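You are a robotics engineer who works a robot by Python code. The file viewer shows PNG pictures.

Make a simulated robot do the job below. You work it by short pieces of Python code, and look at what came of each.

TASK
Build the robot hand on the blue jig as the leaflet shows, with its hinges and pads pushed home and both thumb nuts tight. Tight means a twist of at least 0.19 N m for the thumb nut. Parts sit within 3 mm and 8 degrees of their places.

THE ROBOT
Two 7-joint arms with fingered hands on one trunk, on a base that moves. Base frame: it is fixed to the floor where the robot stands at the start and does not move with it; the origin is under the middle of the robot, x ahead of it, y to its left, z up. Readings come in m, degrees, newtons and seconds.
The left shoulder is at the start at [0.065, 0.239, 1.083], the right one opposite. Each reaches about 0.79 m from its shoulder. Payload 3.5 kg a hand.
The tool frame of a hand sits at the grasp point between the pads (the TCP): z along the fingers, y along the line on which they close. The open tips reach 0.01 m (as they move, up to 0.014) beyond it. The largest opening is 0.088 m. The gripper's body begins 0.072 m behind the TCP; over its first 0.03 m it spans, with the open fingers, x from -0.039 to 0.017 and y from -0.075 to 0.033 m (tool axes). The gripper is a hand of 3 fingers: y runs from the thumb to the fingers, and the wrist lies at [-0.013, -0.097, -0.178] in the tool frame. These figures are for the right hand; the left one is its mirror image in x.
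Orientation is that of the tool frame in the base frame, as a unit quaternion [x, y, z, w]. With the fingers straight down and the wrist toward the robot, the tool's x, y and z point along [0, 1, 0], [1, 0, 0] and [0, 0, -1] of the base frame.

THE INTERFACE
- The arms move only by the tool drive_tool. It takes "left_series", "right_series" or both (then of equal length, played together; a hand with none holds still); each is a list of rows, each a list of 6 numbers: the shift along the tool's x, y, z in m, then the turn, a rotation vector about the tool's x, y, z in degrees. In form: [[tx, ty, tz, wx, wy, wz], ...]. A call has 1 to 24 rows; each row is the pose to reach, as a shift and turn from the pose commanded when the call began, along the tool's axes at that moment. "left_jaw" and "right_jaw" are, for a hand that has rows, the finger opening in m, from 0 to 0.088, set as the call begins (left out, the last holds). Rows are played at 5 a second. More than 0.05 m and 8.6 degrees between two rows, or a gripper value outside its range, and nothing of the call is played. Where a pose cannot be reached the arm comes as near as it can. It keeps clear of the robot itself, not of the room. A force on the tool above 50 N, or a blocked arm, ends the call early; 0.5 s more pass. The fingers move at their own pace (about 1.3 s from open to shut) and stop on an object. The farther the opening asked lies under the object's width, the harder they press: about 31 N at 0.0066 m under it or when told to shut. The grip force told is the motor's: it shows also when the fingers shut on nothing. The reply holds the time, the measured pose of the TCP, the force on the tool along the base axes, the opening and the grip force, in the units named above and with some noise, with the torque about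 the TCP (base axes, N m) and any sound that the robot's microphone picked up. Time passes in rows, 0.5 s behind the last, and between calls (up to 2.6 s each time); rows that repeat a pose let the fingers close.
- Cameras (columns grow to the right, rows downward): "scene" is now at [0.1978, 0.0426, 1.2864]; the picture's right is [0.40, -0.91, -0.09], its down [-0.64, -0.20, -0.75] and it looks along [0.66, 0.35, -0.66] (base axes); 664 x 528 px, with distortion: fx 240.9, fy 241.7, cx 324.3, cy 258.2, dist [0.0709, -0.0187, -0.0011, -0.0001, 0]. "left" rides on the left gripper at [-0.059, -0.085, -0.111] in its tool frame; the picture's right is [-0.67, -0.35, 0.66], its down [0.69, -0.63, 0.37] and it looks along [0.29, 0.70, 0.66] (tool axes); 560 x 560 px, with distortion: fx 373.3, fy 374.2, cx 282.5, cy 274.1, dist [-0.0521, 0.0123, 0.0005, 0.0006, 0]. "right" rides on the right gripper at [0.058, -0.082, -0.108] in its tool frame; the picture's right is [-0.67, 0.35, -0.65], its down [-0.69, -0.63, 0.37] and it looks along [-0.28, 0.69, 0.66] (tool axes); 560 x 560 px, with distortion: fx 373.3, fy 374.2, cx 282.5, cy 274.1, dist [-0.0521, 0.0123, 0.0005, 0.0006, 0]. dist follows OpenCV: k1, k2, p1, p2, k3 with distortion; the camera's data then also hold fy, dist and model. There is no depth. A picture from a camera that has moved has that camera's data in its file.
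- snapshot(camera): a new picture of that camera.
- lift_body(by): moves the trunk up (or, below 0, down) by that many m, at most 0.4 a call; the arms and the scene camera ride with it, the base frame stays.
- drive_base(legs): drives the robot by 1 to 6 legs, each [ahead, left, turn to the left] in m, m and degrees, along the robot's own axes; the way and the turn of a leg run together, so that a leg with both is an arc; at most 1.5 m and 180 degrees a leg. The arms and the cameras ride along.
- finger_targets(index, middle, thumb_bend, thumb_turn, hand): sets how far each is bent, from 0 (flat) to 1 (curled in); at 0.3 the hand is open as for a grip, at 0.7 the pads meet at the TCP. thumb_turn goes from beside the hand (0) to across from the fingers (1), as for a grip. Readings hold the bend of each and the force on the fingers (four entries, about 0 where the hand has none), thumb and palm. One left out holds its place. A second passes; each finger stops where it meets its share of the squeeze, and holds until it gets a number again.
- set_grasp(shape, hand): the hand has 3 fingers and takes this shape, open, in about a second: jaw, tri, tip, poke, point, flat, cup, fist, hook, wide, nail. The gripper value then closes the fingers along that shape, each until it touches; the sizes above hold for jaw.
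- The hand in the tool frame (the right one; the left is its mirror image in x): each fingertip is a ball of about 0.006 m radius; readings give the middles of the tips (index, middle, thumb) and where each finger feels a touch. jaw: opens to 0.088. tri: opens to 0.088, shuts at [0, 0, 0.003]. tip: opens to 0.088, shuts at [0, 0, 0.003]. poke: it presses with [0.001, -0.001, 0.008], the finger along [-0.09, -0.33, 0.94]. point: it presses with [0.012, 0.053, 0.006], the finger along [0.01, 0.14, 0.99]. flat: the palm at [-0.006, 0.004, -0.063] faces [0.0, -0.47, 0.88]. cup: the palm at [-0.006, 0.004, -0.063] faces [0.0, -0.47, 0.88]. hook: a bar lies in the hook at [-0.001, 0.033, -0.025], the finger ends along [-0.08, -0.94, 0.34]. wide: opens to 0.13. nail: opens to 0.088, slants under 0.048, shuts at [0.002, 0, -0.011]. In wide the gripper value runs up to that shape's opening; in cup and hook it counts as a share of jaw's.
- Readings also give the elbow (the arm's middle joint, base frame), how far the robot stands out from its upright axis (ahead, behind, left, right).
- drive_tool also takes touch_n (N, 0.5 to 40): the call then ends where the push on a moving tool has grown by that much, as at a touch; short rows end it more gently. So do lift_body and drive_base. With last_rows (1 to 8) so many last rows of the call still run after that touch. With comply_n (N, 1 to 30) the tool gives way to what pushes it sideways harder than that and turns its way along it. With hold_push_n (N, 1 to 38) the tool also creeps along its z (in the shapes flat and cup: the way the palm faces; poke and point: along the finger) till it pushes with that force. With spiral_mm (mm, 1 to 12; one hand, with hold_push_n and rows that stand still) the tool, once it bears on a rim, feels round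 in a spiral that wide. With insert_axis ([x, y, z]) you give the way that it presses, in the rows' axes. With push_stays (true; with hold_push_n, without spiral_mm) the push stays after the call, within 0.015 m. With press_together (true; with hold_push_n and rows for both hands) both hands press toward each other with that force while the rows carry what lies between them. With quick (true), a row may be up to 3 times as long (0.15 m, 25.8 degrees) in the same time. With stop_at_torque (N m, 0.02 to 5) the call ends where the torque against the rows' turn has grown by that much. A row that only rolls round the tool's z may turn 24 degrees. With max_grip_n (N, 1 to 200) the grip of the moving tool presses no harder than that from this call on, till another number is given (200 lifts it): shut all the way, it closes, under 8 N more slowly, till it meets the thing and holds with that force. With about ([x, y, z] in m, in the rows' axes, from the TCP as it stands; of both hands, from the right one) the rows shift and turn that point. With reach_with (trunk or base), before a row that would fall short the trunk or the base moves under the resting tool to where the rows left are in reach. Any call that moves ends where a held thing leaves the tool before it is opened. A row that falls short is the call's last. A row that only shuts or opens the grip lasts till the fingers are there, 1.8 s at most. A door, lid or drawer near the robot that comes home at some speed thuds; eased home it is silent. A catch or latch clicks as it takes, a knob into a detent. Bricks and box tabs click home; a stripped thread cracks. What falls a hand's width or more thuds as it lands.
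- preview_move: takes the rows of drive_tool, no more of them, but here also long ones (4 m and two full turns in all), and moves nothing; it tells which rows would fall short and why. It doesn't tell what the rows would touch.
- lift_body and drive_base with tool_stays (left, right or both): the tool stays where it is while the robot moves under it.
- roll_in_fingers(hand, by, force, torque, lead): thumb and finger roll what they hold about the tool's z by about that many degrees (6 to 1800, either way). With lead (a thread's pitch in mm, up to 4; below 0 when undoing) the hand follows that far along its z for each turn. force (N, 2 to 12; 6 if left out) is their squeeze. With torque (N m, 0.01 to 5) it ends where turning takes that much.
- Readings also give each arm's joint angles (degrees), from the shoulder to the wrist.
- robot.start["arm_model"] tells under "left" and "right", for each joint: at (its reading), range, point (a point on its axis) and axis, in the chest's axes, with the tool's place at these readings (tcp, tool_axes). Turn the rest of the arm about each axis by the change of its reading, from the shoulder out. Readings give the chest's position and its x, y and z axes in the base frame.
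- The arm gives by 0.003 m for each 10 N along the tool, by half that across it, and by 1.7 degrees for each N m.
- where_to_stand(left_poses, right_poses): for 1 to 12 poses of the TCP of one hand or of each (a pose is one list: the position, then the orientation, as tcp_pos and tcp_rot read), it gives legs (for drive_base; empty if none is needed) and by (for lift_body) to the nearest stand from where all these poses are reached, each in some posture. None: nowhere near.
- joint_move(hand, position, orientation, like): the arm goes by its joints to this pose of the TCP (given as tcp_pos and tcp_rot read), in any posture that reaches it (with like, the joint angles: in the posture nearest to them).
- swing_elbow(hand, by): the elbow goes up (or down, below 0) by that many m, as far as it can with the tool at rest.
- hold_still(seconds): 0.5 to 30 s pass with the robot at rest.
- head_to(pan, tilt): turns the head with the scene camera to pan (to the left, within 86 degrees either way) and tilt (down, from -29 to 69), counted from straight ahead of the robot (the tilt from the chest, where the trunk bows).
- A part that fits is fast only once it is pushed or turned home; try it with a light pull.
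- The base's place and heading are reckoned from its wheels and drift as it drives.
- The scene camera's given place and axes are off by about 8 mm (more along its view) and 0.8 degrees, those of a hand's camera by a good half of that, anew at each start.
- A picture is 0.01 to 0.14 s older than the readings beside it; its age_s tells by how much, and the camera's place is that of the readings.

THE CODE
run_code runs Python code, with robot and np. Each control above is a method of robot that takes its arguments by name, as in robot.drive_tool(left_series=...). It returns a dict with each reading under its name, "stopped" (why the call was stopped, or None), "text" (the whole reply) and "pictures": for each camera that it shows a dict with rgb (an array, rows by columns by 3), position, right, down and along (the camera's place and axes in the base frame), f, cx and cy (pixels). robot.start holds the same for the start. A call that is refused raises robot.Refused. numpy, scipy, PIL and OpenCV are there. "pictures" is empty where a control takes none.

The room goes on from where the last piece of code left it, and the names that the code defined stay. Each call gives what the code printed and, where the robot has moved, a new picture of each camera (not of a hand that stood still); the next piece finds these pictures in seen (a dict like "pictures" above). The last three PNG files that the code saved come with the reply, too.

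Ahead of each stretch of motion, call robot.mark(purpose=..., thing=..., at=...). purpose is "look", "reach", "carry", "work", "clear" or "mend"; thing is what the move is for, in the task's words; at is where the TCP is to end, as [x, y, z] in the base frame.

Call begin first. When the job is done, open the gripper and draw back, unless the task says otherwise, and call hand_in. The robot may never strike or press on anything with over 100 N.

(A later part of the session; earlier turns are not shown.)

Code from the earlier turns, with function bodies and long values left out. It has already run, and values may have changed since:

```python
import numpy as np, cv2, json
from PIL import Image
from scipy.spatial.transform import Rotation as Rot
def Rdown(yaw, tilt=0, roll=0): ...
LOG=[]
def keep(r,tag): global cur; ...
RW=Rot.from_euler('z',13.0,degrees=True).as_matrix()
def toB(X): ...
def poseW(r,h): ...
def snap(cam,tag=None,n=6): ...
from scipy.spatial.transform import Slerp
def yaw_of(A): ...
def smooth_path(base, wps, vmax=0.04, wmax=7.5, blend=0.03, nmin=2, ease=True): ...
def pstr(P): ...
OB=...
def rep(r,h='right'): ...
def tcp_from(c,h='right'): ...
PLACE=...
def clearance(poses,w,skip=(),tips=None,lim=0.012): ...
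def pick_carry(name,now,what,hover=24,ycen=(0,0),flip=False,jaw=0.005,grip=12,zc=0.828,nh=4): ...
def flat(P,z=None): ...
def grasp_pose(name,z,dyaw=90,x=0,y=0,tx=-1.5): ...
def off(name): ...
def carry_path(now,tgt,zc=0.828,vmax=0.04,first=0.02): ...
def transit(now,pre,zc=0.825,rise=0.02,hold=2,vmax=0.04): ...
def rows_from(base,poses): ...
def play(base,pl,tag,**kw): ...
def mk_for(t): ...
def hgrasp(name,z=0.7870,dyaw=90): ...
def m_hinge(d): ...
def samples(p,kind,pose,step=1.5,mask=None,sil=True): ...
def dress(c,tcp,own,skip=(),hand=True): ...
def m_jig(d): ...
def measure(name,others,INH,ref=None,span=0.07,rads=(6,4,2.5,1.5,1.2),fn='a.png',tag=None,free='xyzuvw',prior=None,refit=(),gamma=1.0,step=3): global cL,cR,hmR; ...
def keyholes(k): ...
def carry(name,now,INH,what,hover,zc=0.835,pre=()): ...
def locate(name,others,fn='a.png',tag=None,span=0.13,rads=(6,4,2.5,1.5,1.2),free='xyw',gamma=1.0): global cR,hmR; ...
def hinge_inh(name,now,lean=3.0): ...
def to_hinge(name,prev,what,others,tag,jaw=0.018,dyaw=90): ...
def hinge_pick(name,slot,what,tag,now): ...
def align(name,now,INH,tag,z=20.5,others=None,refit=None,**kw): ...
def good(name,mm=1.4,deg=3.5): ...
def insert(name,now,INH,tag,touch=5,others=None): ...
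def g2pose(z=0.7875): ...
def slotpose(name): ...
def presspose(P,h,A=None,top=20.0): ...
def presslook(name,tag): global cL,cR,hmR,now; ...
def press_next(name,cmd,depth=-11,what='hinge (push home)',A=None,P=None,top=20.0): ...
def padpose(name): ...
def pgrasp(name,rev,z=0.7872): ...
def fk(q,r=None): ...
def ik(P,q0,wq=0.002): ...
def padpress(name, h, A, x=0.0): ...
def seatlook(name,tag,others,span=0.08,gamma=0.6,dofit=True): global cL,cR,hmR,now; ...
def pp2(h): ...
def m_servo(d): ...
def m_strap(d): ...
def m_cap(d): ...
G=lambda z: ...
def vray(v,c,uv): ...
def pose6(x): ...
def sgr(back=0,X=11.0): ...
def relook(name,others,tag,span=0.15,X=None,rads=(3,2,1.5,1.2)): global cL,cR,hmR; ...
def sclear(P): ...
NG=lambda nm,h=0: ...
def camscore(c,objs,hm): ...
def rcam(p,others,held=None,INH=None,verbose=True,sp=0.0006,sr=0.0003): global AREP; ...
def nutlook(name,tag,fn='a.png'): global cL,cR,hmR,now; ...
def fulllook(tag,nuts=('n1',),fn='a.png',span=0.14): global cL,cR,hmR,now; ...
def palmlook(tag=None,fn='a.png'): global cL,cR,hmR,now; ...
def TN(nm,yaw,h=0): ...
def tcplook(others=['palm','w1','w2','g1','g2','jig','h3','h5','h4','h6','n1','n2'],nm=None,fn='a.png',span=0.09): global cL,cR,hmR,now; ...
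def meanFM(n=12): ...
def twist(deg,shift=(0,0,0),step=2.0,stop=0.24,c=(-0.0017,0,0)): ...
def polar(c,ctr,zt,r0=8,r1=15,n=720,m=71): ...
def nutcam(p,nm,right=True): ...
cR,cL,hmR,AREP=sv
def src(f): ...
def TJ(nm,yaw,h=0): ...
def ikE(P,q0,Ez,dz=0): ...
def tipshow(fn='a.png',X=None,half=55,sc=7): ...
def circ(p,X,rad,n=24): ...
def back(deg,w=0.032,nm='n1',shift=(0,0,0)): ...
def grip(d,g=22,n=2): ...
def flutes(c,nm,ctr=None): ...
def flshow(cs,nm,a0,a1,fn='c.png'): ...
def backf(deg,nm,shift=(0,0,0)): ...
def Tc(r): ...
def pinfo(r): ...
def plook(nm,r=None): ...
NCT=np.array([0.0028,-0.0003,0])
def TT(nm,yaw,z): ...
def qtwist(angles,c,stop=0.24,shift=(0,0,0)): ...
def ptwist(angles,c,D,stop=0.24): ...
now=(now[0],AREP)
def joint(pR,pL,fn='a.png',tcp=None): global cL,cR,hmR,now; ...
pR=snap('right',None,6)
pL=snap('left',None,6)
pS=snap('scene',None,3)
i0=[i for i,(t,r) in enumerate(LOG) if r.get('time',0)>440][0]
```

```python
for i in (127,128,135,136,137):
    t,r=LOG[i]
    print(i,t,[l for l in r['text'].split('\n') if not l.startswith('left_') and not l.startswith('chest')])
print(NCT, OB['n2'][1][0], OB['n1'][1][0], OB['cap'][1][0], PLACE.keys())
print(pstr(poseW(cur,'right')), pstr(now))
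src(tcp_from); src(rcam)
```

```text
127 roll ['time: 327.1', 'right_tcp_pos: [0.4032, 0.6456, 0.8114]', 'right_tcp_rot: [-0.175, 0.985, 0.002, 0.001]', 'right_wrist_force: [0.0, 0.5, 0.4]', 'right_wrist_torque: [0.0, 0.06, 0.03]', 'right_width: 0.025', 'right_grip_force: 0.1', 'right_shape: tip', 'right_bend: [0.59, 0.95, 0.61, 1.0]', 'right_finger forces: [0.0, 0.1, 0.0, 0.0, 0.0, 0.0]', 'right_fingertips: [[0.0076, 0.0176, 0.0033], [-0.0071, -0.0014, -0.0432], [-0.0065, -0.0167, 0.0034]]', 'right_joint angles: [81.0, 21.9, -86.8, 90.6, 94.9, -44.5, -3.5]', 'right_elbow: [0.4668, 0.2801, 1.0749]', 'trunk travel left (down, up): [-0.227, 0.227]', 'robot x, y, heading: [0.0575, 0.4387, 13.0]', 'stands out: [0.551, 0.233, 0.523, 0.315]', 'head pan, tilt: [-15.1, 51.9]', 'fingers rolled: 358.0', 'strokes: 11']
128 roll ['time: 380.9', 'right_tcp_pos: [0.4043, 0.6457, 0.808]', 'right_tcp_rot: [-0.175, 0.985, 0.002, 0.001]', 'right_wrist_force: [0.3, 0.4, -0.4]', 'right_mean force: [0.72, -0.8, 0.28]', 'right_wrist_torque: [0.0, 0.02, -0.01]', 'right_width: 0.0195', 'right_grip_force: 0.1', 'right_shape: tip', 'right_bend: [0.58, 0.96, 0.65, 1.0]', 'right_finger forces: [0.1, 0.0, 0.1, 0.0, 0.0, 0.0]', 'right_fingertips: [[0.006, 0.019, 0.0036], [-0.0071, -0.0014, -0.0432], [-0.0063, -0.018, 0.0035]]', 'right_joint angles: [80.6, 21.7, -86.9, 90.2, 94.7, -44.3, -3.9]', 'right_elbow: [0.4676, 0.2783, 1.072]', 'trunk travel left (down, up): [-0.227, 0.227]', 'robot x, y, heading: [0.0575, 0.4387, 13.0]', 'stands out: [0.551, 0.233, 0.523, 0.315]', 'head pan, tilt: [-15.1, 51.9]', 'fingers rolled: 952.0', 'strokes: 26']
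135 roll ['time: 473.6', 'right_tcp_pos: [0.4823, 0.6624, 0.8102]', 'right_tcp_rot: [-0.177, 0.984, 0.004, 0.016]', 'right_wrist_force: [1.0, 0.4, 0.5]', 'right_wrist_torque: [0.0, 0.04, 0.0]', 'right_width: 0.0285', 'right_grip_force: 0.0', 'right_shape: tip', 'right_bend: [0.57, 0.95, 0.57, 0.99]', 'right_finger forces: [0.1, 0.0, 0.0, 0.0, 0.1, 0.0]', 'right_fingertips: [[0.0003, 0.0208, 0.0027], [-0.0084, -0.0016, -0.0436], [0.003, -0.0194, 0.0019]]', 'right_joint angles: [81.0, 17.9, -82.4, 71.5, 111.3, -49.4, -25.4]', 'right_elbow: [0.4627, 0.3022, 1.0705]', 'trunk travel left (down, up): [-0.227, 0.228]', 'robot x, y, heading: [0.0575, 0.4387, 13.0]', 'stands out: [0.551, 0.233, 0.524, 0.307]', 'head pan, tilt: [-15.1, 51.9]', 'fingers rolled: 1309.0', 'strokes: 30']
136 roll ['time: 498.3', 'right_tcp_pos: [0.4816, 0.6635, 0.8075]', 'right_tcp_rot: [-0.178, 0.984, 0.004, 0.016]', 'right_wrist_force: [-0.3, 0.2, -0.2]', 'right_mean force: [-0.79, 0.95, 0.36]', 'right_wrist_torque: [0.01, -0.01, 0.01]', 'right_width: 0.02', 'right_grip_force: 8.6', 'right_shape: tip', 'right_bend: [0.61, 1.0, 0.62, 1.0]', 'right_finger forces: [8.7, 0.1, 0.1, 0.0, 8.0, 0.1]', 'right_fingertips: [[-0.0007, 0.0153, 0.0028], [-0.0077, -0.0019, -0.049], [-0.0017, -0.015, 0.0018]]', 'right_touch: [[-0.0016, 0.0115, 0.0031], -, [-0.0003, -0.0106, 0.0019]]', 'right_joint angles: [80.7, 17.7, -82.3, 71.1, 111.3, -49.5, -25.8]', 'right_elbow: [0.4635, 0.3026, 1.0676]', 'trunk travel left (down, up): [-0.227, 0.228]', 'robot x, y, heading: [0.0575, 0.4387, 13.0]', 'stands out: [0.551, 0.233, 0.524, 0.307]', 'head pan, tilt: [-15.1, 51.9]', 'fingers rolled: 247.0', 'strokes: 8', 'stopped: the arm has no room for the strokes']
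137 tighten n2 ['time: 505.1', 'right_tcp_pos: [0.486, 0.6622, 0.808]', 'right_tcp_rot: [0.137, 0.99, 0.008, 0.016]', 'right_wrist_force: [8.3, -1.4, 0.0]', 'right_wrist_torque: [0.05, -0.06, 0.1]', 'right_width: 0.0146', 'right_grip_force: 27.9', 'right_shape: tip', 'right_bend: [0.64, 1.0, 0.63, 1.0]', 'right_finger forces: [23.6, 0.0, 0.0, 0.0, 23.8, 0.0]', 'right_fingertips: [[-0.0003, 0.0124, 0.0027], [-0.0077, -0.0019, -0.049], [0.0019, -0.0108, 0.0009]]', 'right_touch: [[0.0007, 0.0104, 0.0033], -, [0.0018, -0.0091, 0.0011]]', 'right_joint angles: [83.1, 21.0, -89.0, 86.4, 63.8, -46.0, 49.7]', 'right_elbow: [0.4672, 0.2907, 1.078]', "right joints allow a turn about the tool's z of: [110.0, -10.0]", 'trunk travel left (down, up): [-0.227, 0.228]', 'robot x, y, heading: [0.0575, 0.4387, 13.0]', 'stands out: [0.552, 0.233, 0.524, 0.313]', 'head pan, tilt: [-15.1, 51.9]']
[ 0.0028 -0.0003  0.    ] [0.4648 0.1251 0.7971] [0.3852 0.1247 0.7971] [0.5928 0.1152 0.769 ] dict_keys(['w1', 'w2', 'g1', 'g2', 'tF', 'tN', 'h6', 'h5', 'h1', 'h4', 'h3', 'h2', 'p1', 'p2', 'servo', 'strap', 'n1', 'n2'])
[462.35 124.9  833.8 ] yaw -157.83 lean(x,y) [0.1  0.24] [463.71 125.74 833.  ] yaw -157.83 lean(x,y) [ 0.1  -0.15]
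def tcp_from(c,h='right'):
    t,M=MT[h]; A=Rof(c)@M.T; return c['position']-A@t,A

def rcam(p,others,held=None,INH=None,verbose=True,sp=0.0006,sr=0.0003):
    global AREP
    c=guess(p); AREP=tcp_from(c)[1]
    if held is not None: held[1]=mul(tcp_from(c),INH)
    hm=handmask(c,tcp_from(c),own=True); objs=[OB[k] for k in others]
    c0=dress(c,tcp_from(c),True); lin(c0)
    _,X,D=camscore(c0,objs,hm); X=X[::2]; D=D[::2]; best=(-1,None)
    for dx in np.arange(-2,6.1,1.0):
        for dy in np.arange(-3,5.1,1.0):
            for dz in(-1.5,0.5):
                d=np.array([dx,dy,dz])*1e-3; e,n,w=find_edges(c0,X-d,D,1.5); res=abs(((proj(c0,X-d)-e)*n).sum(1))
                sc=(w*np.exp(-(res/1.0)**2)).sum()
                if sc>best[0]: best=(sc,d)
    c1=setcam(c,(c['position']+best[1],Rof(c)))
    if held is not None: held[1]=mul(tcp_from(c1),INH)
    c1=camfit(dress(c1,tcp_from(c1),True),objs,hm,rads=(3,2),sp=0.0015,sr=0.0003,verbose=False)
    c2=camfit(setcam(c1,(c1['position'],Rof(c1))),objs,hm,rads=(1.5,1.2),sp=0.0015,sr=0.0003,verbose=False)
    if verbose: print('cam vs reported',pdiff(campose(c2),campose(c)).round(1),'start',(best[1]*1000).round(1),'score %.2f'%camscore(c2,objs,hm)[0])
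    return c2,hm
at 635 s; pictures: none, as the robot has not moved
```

```python
for i in list(range(190,198))+list(range(200,212))+list(range(213,221)):
    t,r=LOG[i]; T,A=poseW(r,'right')
    nm='n1' if i<200 else 'n2'
    c=A.T@(OB[nm][1][0]-T)*1000
    F=A.T@(np.array(r['right_wrist_force'])@RW); M=A.T@(np.array(r['right_wrist_torque'])@RW); tp=np.array(r['right_fingertips'])*1000; ff=r['right_finger forces']
    print(i,t,r['time'],'yaw %.1f'%yaw_of(A),'c(rep)',c[:2].round(1),'i',tp[0].round(1),'t',tp[2].round(1),'n',ff[0],ff[4],ff[2],'F',F.round(1),'Mz %.2f'%M[2],r['right_bend'],r.get('right_touch'))
```

```text
190 pinch 593.1 yaw 114.8 c(rep) [-1.3  0.6] i [ 0.3 14.3  2.9] t [ -0.5 -15.7   2. ] n 7.4 7.6 0.2 F [-0.4 -0.2 -0.2] Mz 0.02 [0.61, 0.98, 0.62, 1.0] [[0.0016, 0.0128, 0.002], None, [0.0003, -0.0108, 0.0028]]
191 twist 594.4 yaw 98.9 c(rep) [-1.4  0.8] i [ 0.5 14.7  2.9] t [ -2.1 -16.2   1.3] n 7.3 7.7 0.0 F [-1.1  0.8  0.2] Mz -0.05 [0.62, 1.0, 0.62, 1.0] [[0.001, 0.0113, 0.0029], None, [-0.002, -0.0113, 0.0017]]
192 lower tips 595.3 yaw 98.7 c(rep) [1.7 0.2] i [ 5.6 13.7  3.3] t [  1.7 -15.    1.9] n 16.4 19.5 0.1 F [-0.8 -2.7 -5.5] Mz 0.03 [0.63, 1.0, 0.62, 1.0] [[0.0052, 0.0116, 0.0029], None, [0.0005, -0.0108, 0.0016]]
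193 shift 595.8 yaw 99.0 c(rep) [2.1 1.7] i [ 1.5 13.7  3.4] t [  1.6 -13.7   1.9] n 22.5 21.9 0.0 F [ 2.3  1.  -1.9] Mz -0.16 [0.63, 1.0, 0.62, 1.0] [[0.0002, 0.0108, 0.0025], None, [0.0012, -0.0113, 0.0014]]
194 thumb on 596.7 yaw 99.1 c(rep) [3.2 0. ] i [ 0.  14.5  3. ] t [ 14.6 -12.5   1. ] n 19.9 17.8 0.0 F [-1.6  2.5 -0.5] Mz -0.14 [0.63, 1.0, 0.63, 0.93] [[0.0006, 0.011, 0.0022], None, [0.0128, -0.0094, 0.0008]]
195 twist 598.0 yaw 81.5 c(rep) [4.6 0.9] i [ 0.4 13.   3. ] t [ 13.4 -13.    1. ] n 18.8 20.0 0.0 F [ 1.8 -0.6 -1.4] Mz -0.25 [0.64, 1.0, 0.63, 0.93] [[0.0009, 0.0112, 0.0035], None, [0.0116, -0.0099, 0.0006]]
196 twist 599.1 yaw 71.4 c(rep) [3.9 1.7] i [ 0.4 13.   3. ] t [ 13.4 -13.    1. ] n 20.0 20.1 0.0 F [ 0.6 -0.1 -0.1] Mz -0.22 [0.64, 1.0, 0.63, 0.93] [[0.0012, 0.0108, 0.0032], None, [0.0123, -0.0104, 0.0004]]
197 twist 600.3 yaw 60.8 c(rep) [ 3.8 -3. ] i [ 2.3  4.9 -0.8] t [13.1 11.5 -8.4] n 14.3 0.0 0.0 F [ 0.5 14.6 -2.8] Mz 0.04 [0.72, 1.0, 0.78, 0.94] [[0.0022, 0.0022, 0.0], None, None]
200 to n2 605.0 yaw 124.1 c(rep) [1.4 0.1] i [ 0.  21.7  3.7] t [ -0.6 -22.8   2. ] n 0.0 0.1 0.0 F [ 0.1  0.  -0.3] Mz 0.04 [0.55, 0.93, 0.54, 1.0] None
201 pinch 607.1 yaw 124.0 c(rep) [1.2 0.7] i [-0.8 14.7  3.1] t [ -1.6 -13.6   2.2] n 21.8 21.0 0.0 F [-2.   1.6 -0.4] Mz 0.04 [0.63, 0.99, 0.62, 1.0] [[0.0009, 0.0113, 0.0029], None, [-0.0003, -0.0113, 0.0016]]
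202 ease 608.0 yaw 123.9 c(rep) [2.4 0.3] i [-0.8 14.7  3.1] t [  1.1 -13.8   2.1] n 7.5 6.0 0.0 F [-5.   0.5 -0.2] Mz 0.05 [0.62, 1.0, 0.61, 1.0] [[0.0017, 0.0122, 0.0023], None, [0.0012, -0.0111, 0.0015]]
203 thumb on 608.9 yaw 124.0 c(rep) [2.2 0.2] i [-0.4 14.5  3.5] t [  1.4 -15.9   2.8] n 3.3 2.3 0.1 F [-3.2  0.4  0.2] Mz -0.03 [0.61, 1.0, 0.61, 1.0] [[0.0024, 0.012, 0.0027], None, [0.0028, -0.0113, 0.0019]]
204 squeeze 610.1 yaw 123.9 c(rep) [ 0.  -0.6] i [ 0.  14.9  2.8] t [  9.3 -15.7   2.7] n 3.1 4.4 0.1 F [ 1.8  1.1 -0.1] Mz 0.10 [0.61, 1.0, 0.62, 0.96] [[-0.0006, 0.0117, 0.003], None, [0.0056, -0.0125, 0.001]]
205 shift 610.8 yaw 124.1 c(rep) [2.3 0.4] i [ 1.3 15.8  2.9] t [  9.5 -13.9   2.2] n 4.1 4.9 0.0 F [ 2.2 -0.3  0. ] Mz -0.01 [0.6, 1.0, 0.62, 0.95] [[0.001, 0.0116, 0.0033], None, [0.0083, -0.0095, 0.0018]]
206 squeeze 611.7 yaw 123.8 c(rep) [2. 0.] i [ 5.  15.7  4.4] t [  8.7 -13.5   4.2] n 6.9 12.6 0.1 F [ 5.7 -1.9 -2.8] Mz 0.05 [0.59, 1.0, 0.69, 0.97] [[0.0035, 0.0133, 0.0053], None, [0.0066, -0.0101, 0.0039]]
207 open 613.3 yaw 123.9 c(rep) [ 3.1 -0. ] i [-0.4 22.2  3.4] t [ -0.3 -22.4   1.8] n 0.0 0.0 0.0 F [-0.1  0.9  0.3] Mz 0.02 [0.54, 0.93, 0.55, 1.0] None
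208 centre 613.8 yaw 123.9 c(rep) [0.1 1. ] i [-0.4 22.2  3.4] t [ -0.3 -22.4   1.8] n 0.0 0.1 0.0 F [-0.1 -0.2  0.4] Mz 0.02 [0.54, 0.93, 0.55, 1.0] None
209 pinch 615.7 yaw 123.9 c(rep) [0.  0.7] i [ 1.1 12.8  3.2] t [ -0.8 -14.4   1.6] n 23.1 22.2 0.0 F [ 0.3  1.2 -0.3] Mz 0.01 [0.63, 0.99, 0.61, 1.0] [[0.0004, 0.0098, 0.0036], None, [-0.0005, -0.0122, 0.0024]]
210 shift 616.2 yaw 124.3 c(rep) [0.5 0.3] i [ 1.1 12.8  3.2] t [  0.8 -14.9   2.1] n 25.6 24.3 0.0 F [ 5.4 -0.5 -1.2] Mz -0.07 [0.63, 1.0, 0.61, 1.0] [[0.0011, 0.0115, 0.0037], None, [0.0005, -0.0122, 0.0015]]
211 thumb on 617.2 yaw 124.1 c(rep) [6.2 0.7] i [-0.1 10.9  3.3] t [  7.9 -14.1   2.3] n 23.4 21.8 0.0 F [-14.4  -1.   -1.4] Mz -0.14 [0.65, 1.0, 0.62, 0.96] [[0.0017, 0.0085, 0.0031], None, [0.0089, -0.0092, 0.0023]]
213 pinch 620.7 yaw 124.0 c(rep) [-0.3  0.3] i [ 0.9 13.8  3.4] t [ -1.3 -14.5   1.8] n 23.6 22.8 0.1 F [-1.8  1.5  1.1] Mz 0.02 [0.62, 0.99, 0.62, 1.0] [[0.0013, 0.0105, 0.0028], None, [0.0001, -0.0106, 0.0021]]
214 twist 622.0 yaw 109.0 c(rep) [2.5 0.4] i [-0.1 13.7  3. ] t [ -0.6 -13.7   2.2] n 21.5 22.8 0.0 F [-7.1 -0.3 -0.4] Mz -0.01 [0.64, 1.0, 0.62, 1.0] [[0.0008, 0.0103, 0.003], None, [0.0006, -0.0089, 0.0016]]
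215 open 624.1 yaw 109.2 c(rep) [-1.6  0.9] i [-0.9 22.5  2.7] t [  0.1 -23.9   2.4] n 0.1 0.0 0.0 F [-0.6 -0.2 -0.5] Mz -0.01 [0.55, 0.93, 0.52, 1.0] None
216 pinch 626.2 yaw 109.0 c(rep) [-0.7  0.1] i [-0.3 13.7  2.9] t [ -2.8 -13.3   0.2] n 22.3 20.9 0.1 F [-5.9  1.5 -1.1] Mz 0.05 [0.63, 0.99, 0.61, 1.0] [[0.0008, 0.0116, 0.0035], None, [-0.0004, -0.0101, 0.0008]]
217 twist 627.3 yaw 77.2 c(rep) [-0.5  0.7] i [ 0.5 13.8  3.5] t [ -7.9 -11.3  -0.2] n 25.8 23.2 0.1 F [-5.5  6.8 -0.4] Mz -0.16 [0.64, 1.0, 0.61, 1.0] [[0.0006, 0.0098, 0.0021], None, [-0.0047, -0.0097, -0.0001]]
218 back 630.0 yaw 115.2 c(rep) [-3.1 -0.7] i [ 0.5 22.   3.9] t [ -0.1 -23.3   2.1] n 0.0 0.0 0.0 F [-0.3 -0.3  0.8] Mz 0.01 [0.55, 0.93, 0.54, 1.0] None
219 pinch 631.6 yaw 115.2 c(rep) [-3.3  0.3] i [-0.1 13.7  2.3] t [ -2.2 -15.2   1.7] n 23.3 23.9 0.1 F [ 1.6 -0.6 -0. ] Mz -0.09 [0.63, 0.98, 0.61, 1.0] [[-0.0017, 0.0109, 0.0026], None, [-0.0005, -0.0117, 0.0021]]
220 twist 632.7 yaw 84.9 c(rep) [-10.3  -2.5] i [ 2.3  1.4 -0.9] t [ 6.8  2.1 -3.5] n 21.7 0.1 0.0 F [ 7.9  5.3 -0.1] Mz 0.00 [0.73, 1.0, 0.65, 0.99] [[0.0012, 0.0007, 0.0005], None, None]
at 635 s; pictures: none, as the robot has not moved
```

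```python
now=(now[0],AREP)
A=Rdown(110); tgt=(np.r_[OB['n2'][1][0][:2],0.8085]-A@np.array([-0.0005,0.0002,0]),A)
robot.mark(purpose='reach',thing='far thumb nut',at=list(toB(tgt[0])))
sl=Slerp([0,1],Rot.from_matrix([now[1],A]))
ss=[0.03,0.08,0.16,0.28,0.45,0.68,0.88,1.0]
pl=[(np.r_[(now[0]+(tgt[0]-now[0])*min(1,s*2.5))[:2],now[0][2]+(tgt[0][2]-now[0][2])*s],sl(min(1,s*2)).as_matrix()) for s in ss]
r=play(now,pl,'down n2',right_jaw=0.033,max_grip_n=27)
pinfo(r); c=plook('n2'); cA=cR; cLA=cL
```

```text
t 637.3 stop: None | tcp [463.8 122.5 808.1] yaw 109.88 lean [ 0.12 -0.11] F [-0.   0.3  0.2] M [-0.01  0.03 -0.01] w 0.0322 grip 0.1 
   ff [0.0, 0.0, 0.0, 0.0, 0.0, 0.1] tips [[-0.8, 22.4, 3.1], [-6.8, -2.9, -40.0], [0.0, -22.8, 2.2]] q [76.0, 12.2, -70.8, 61.3, 117.9, -68.4, -39.1]
   extra {"right joints allow a turn about the tool's z of": [150.0, -30.0]}
   index [-0.8 22.4  3.1] thumb [  0.  -22.8   2.2] n 0.0 0.0 Ftool [-0.1  0.3 -0.2] Mtool [0.   0.04 0.01] touch None bend [0.55, 0.93, 0.55, 1.0]
cam vs reported [ 1.3  1.2 -0.5 -4.8  0.9  0.5] start [1.  0.  0.5] score 0.62
tcp [464.6 124.2 807. ] yaw 109.8 | n2 moved [-0.  -0.2  0. ] in tool [-0.3  0.7  9.9]
   centre [-0.8  0.7  9.9] a_i 0 a_t 2 T -0.010
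[array([457.8, 145.6, 803.7]), array([471.8, 124.2, 847. ]), array([472.4, 102.8, 805. ])]
at 637 s; pictures: scene, right, a.png, b.png
```

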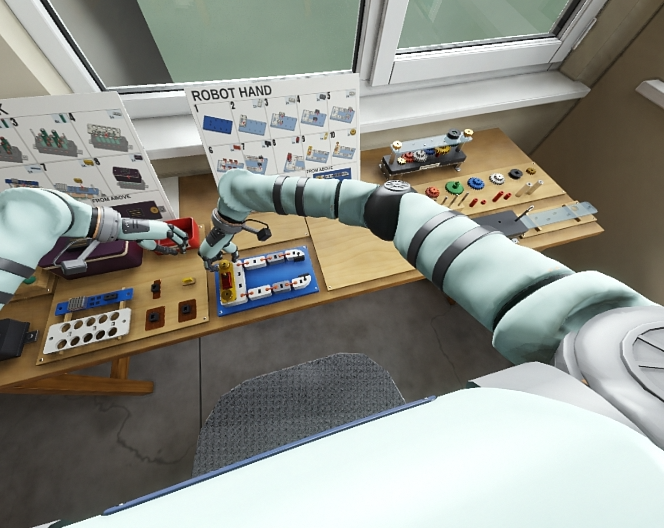

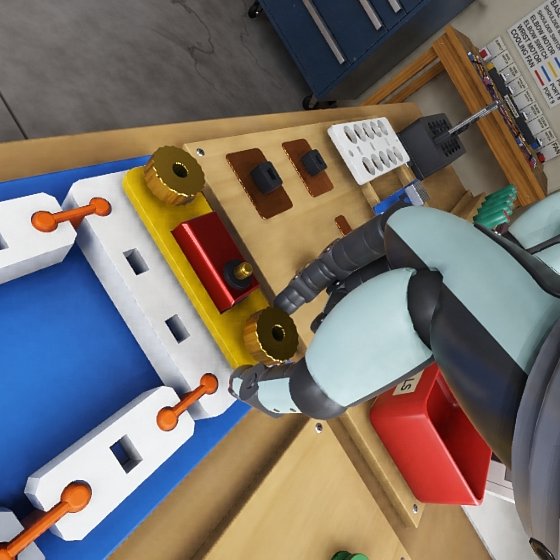

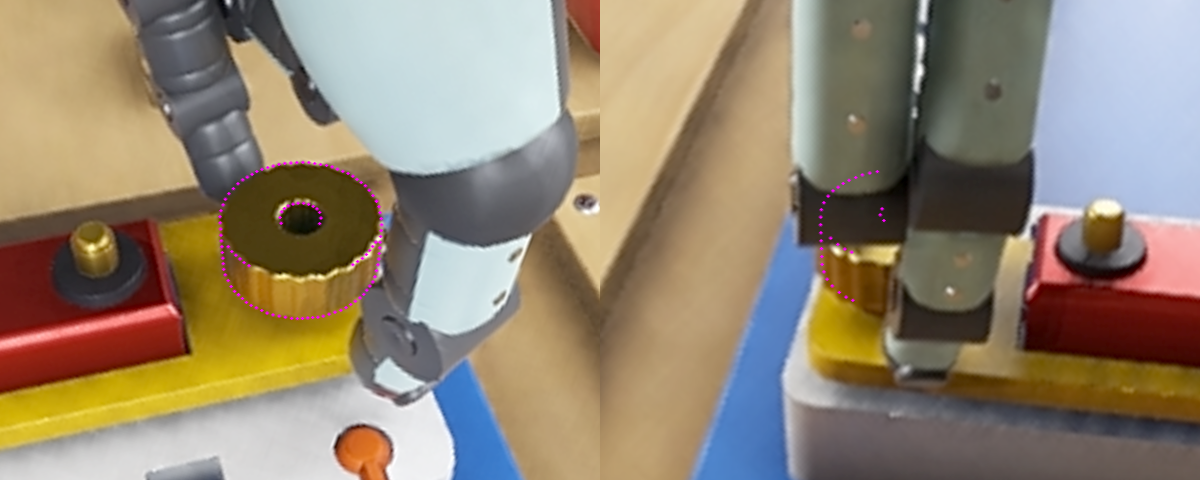

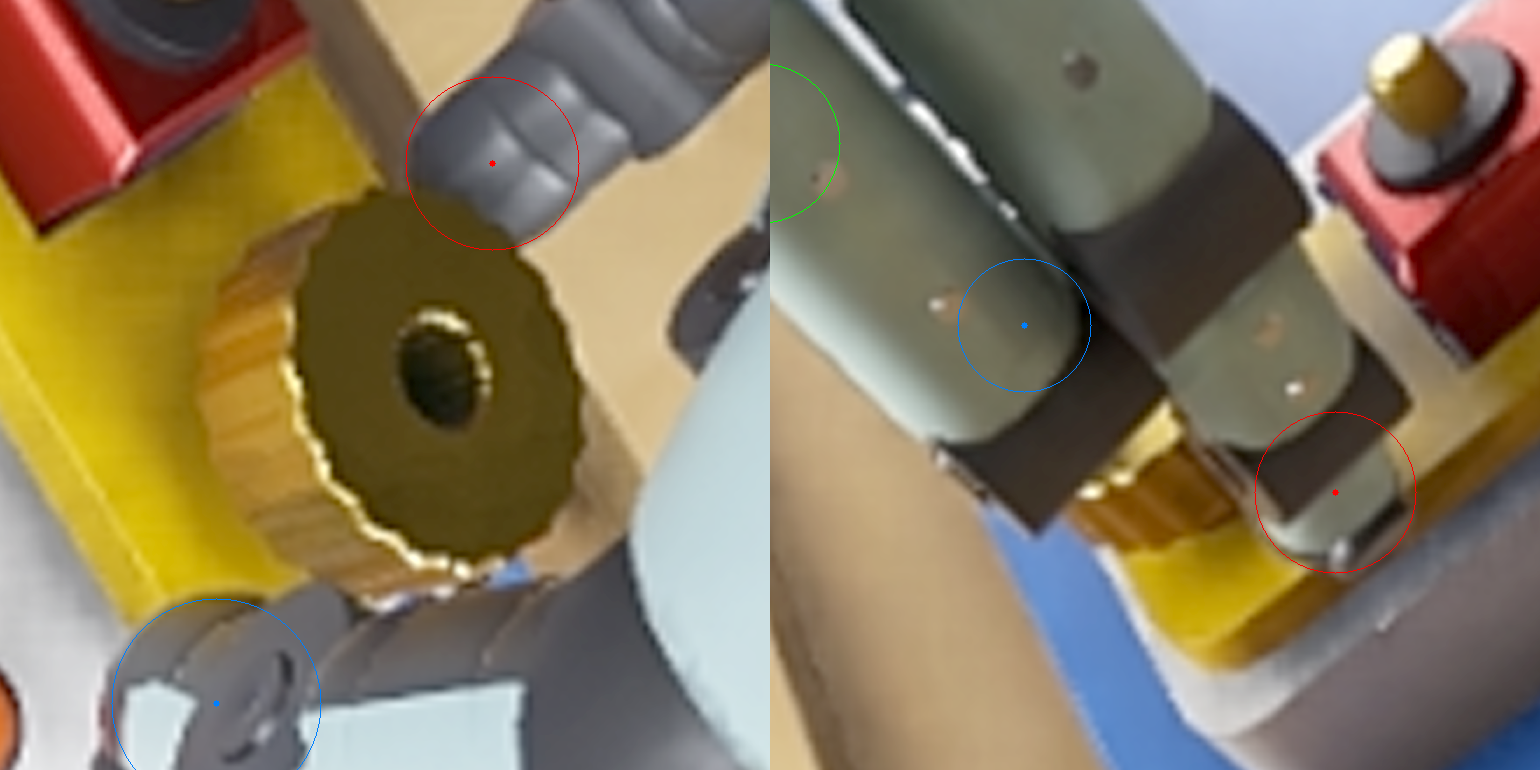

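```python
robot.mark(purpose='work',thing='far thumb nut',at=list(toB(now[0])))
r=keep(robot.drive_tool(right_series=[[0,0.0003,0,0,0,0]]*2,right_jaw=0.0,max_grip_n=27),'pinch'); rep(r); pinfo(r); c=plook('n2')
```

```text
t 638.6 stop: None | tcp [460.9 122.3 808.6] yaw 109.88 lean [ 0.12 -0.11] F [-5.8 -1.7 -0.2] M [0.04 0.05 0.09] w 0.0182 grip 26.6 
   ff [22.9, 0.1, 0.0, 0.0, 22.6, 0.0] tips [[1.1, 12.6, 3.9], [-6.9, -2.8, -42.7], [2.4, -13.6, 0.9]] q [75.8, 12.3, -70.9, 61.8, 117.8, -68.3, -38.8]
   extra {'right_touch': [[0.0003, 0.0117, 0.0029], None, [0.0009, -0.01, 0.0011]], "right joints allow a turn about the tool's z of": [150.0, -30.0]}
   index [ 1.1 12.6  3.9] thumb [  2.4 -13.6   0.9] n 22.9 22.6 Ftool [6.1 0.4 0.2] Mtool [-0.06  0.03 -0.09] touch [[0.0003, 0.0117, 0.0029], None, [0.0009, -0.01, 0.0011]] bend [0.64, 0.96, 0.61, 1.0]
cam vs reported [  0.8   0.2   0.2  -0.2 -11.2   4.9] start [2.  0.  0.5] score 0.59
tcp [460.9 124.3 807.5] yaw 110.2 | n2 moved [ 0.1 -0.2  0. ] in tool [-3.8 -0.7 10.4]
   centre [-4.3 -0.7 10.4] a_i 22 a_t 28 T 0.093
[array([455.5, 135.7, 803.5]), array([467.7, 124.2, 850.3]), array([463.3, 110.7, 806.6])]
at 639 s; pictures: scene, right, a.png, b.png
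```

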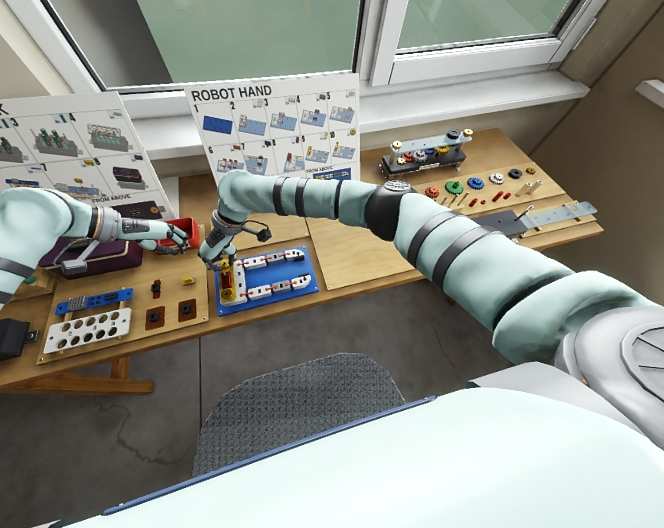

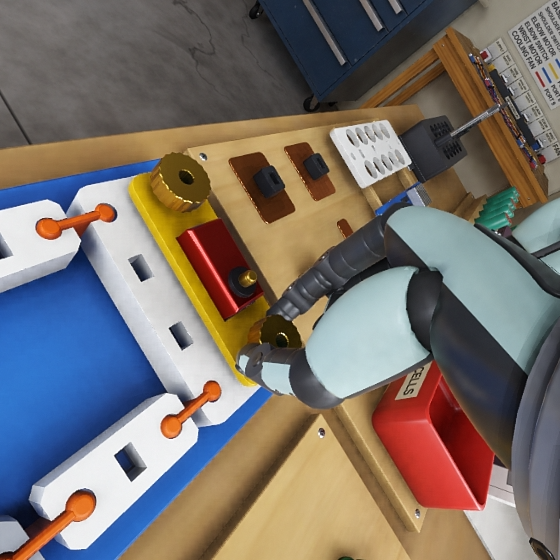

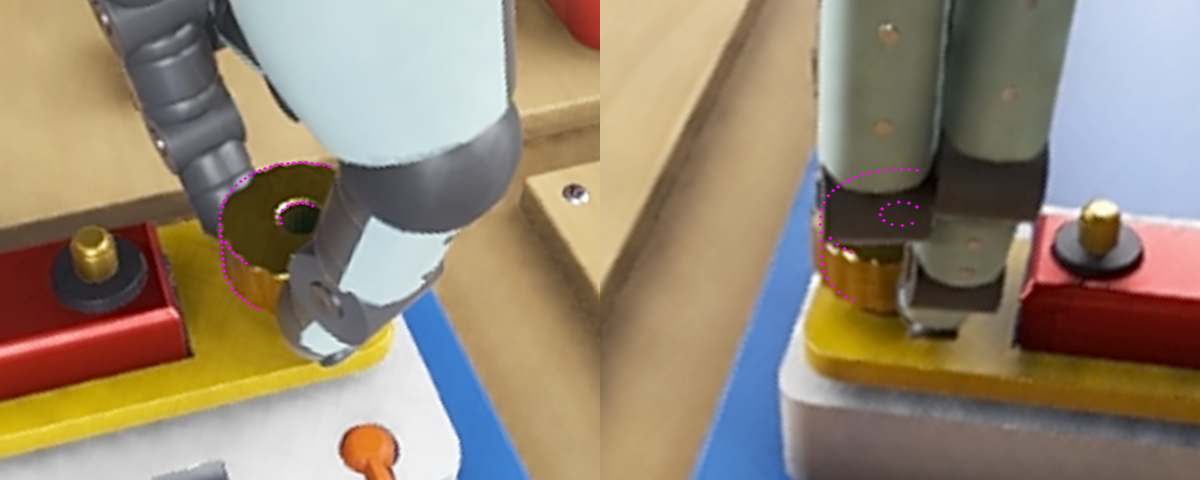

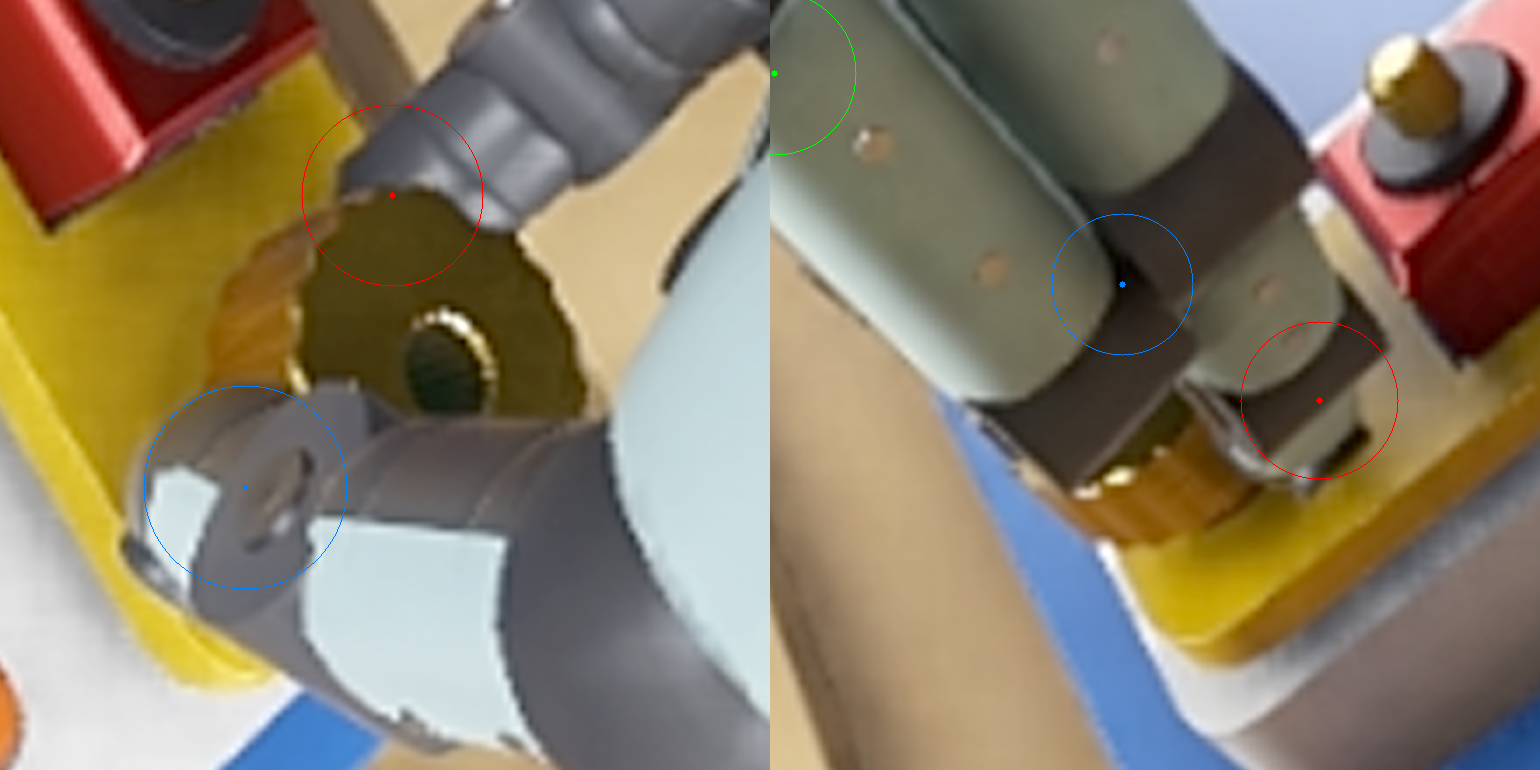

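```python
r=keep(robot.drive_tool(right_series=[[-0.0017,0,0,0,0,0],[-0.0034,0,0,0,0,0]]),'shift'); rep(r); pinfo(r); c=plook('n2')
```

```text
t 639.2 stop: None | tcp [461.3 122.5 808.7] yaw 109.99 lean [ 0.01 -0.23] F [-12.4  -3.1   0. ] M [-0.01  0.07  0.08] w 0.0169 grip 27.0 
   ff [25.7, 0.0, 0.0, 0.0, 24.1, 0.0] tips [[1.1, 12.6, 3.9], [-7.4, -2.4, -46.9], [2.6, -12.8, 1.2]] q [75.9, 11.7, -70.6, 60.5, 118.3, -68.9, -39.5]
   extra {'right_touch': [[0.0008, 0.0108, 0.0034], None, [0.0014, -0.0098, 0.0025]], "right joints allow a turn about the tool's z of": [160.0, -30.0]}
   index [ 1.1 12.6  3.9] thumb [  2.6 -12.8   1.2] n 25.7 24.1 Ftool [12.7  1.3  0. ] Mtool [-0.01  0.07 -0.08] touch [[0.0008, 0.0108, 0.0034], None, [0.0014, -0.0098, 0.0025]] bend [0.64, 0.99, 0.61, 1.0]
cam vs reported [  0.2   1.1   0.2   0.1 -13.5   3.5] start [2.  1.  0.5] score 0.59
tcp [461.7 124.7 807.6] yaw 110.4 | n2 moved [ 0.2 -0.1  0. ] in tool [-3.  -0.8 10.5]
   centre [-3.5 -0.8 10.5] a_i 19 a_t 27 T 0.086
[array([456.4, 136.1, 803.6]), array([468.9, 125.2, 854.6]), array([463.8, 111.8, 806.5])]
at 639 s; pictures: scene, a.png, b.png
```

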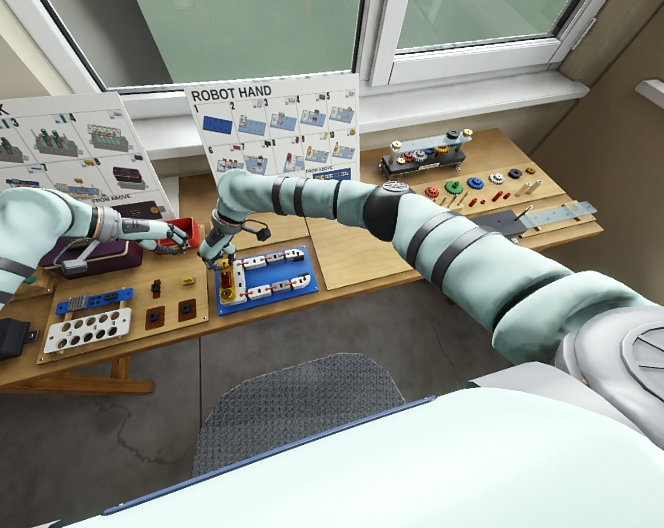

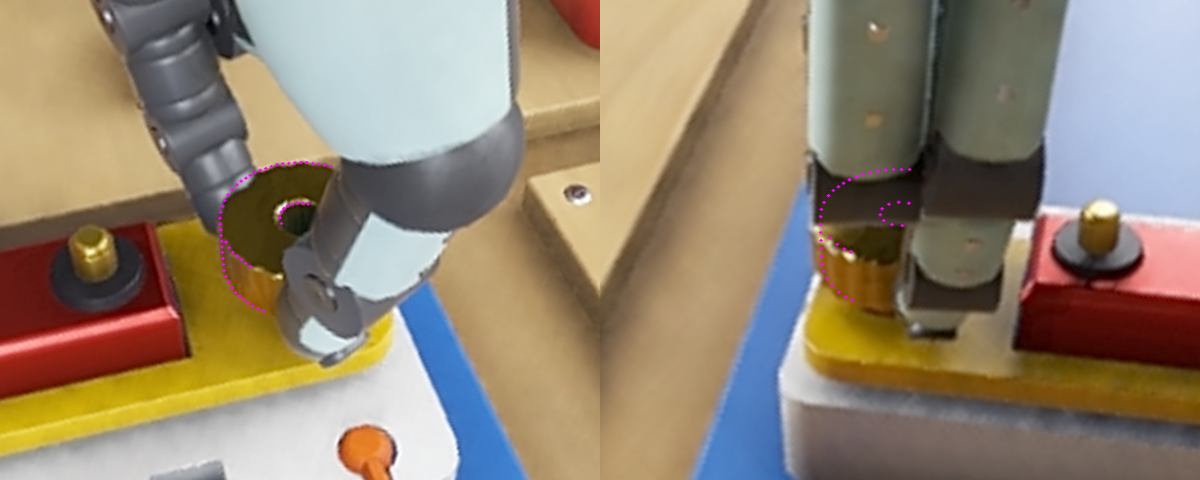

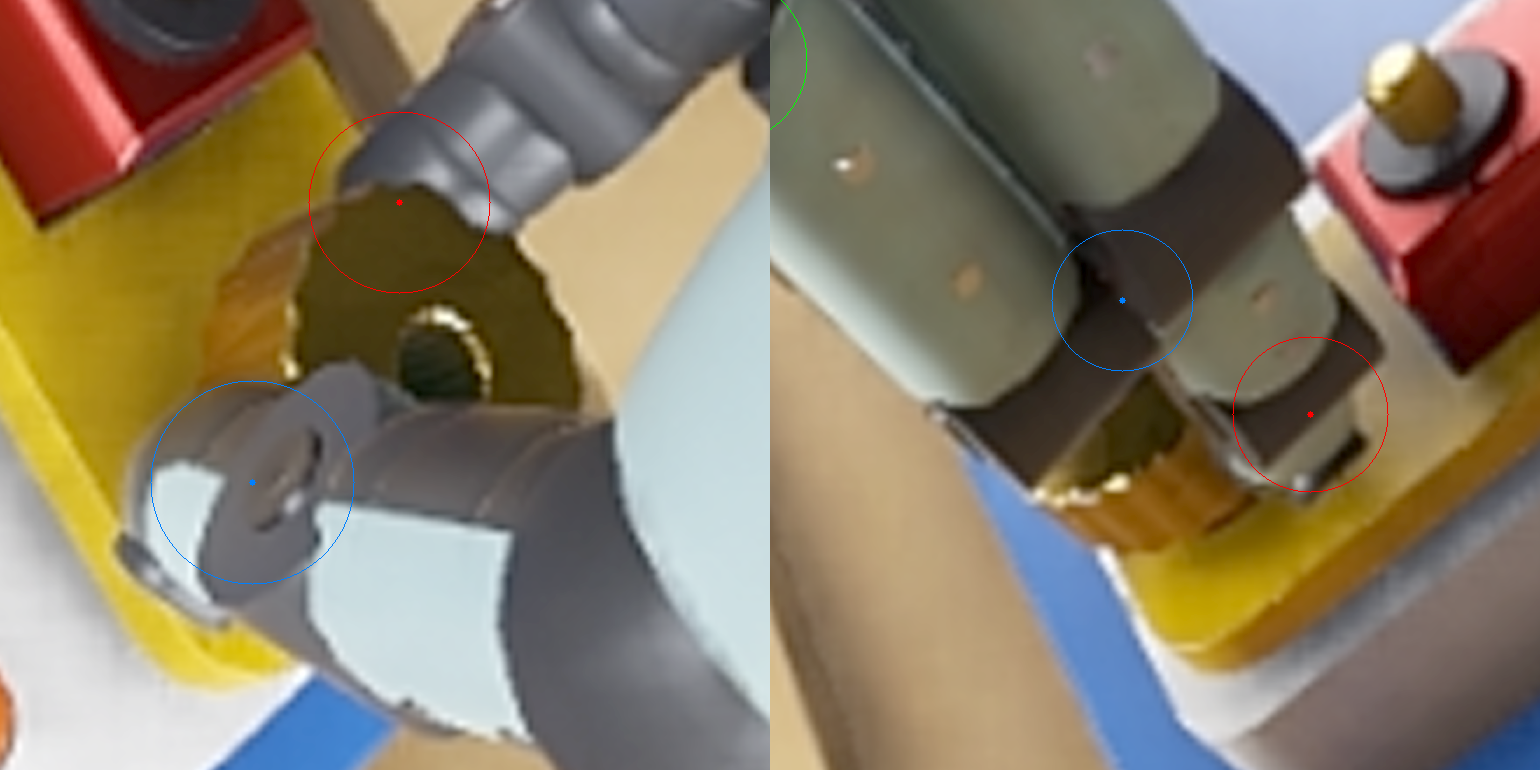

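```python
r=keep(robot.finger_targets(thumb_turn=0.974,hand='right'),'thumb on'); rep(r); pinfo(r); c=plook('n2')
```

```text
t 640.1 stop: None | tcp [462.2 123.4 807.3] yaw 110.24 lean [-0.11 -0.12] F [-12.7  -2.4   0.1] M [-0.01  0.02  0.15] w 0.0112 grip 23.3 
   ff [25.1, 0.1, 0.1, 0.1, 21.8, 0.0] tips [[2.1, 12.6, 3.2], [-7.3, -3.1, -48.5], [7.3, -13.1, 2.4]] q [76.0, 11.4, -70.5, 59.8, 118.7, -69.2, -39.8]
   extra {'left_mean force': [-0.15, -0.14, 0.01], 'right_mean force': [-11.36, -5.49, 0.04], 'right_touch': [[-0.0001, 0.0097, 0.0019], None, [0.0051, -0.0096, 0.0024]]}
   index [ 2.1 12.6  3.2] thumb [  7.3 -13.1   2.4] n 25.1 21.8 Ftool [12.7  2.1 -0.1] Mtool [-0.    0.02 -0.15] touch [[-0.0001, 0.0097, 0.0019], None, [0.0051, -0.0096, 0.0024]] bend [0.65, 1.0, 0.61, 0.97]
cam vs reported [  0.7   0.7  -0.4  -1.9 -14.4   7.3] start [ 2.   1.  -1.5] score 0.57
tcp [462.3 125.6 807.5] yaw 110.5 | n2 moved [ 0.2 -0.2  0. ] in tool [-2.1 -1.6 10.5]
   centre [-2.6 -1.6 10.5] a_i 18 a_t 41 T 0.164
[array([455.9, 136.6, 804.2]), array([469.6, 125.4, 856.1]), array([460.1, 110.8, 805.1])]
at 640 s; pictures: scene, right, a.png, b.png
```

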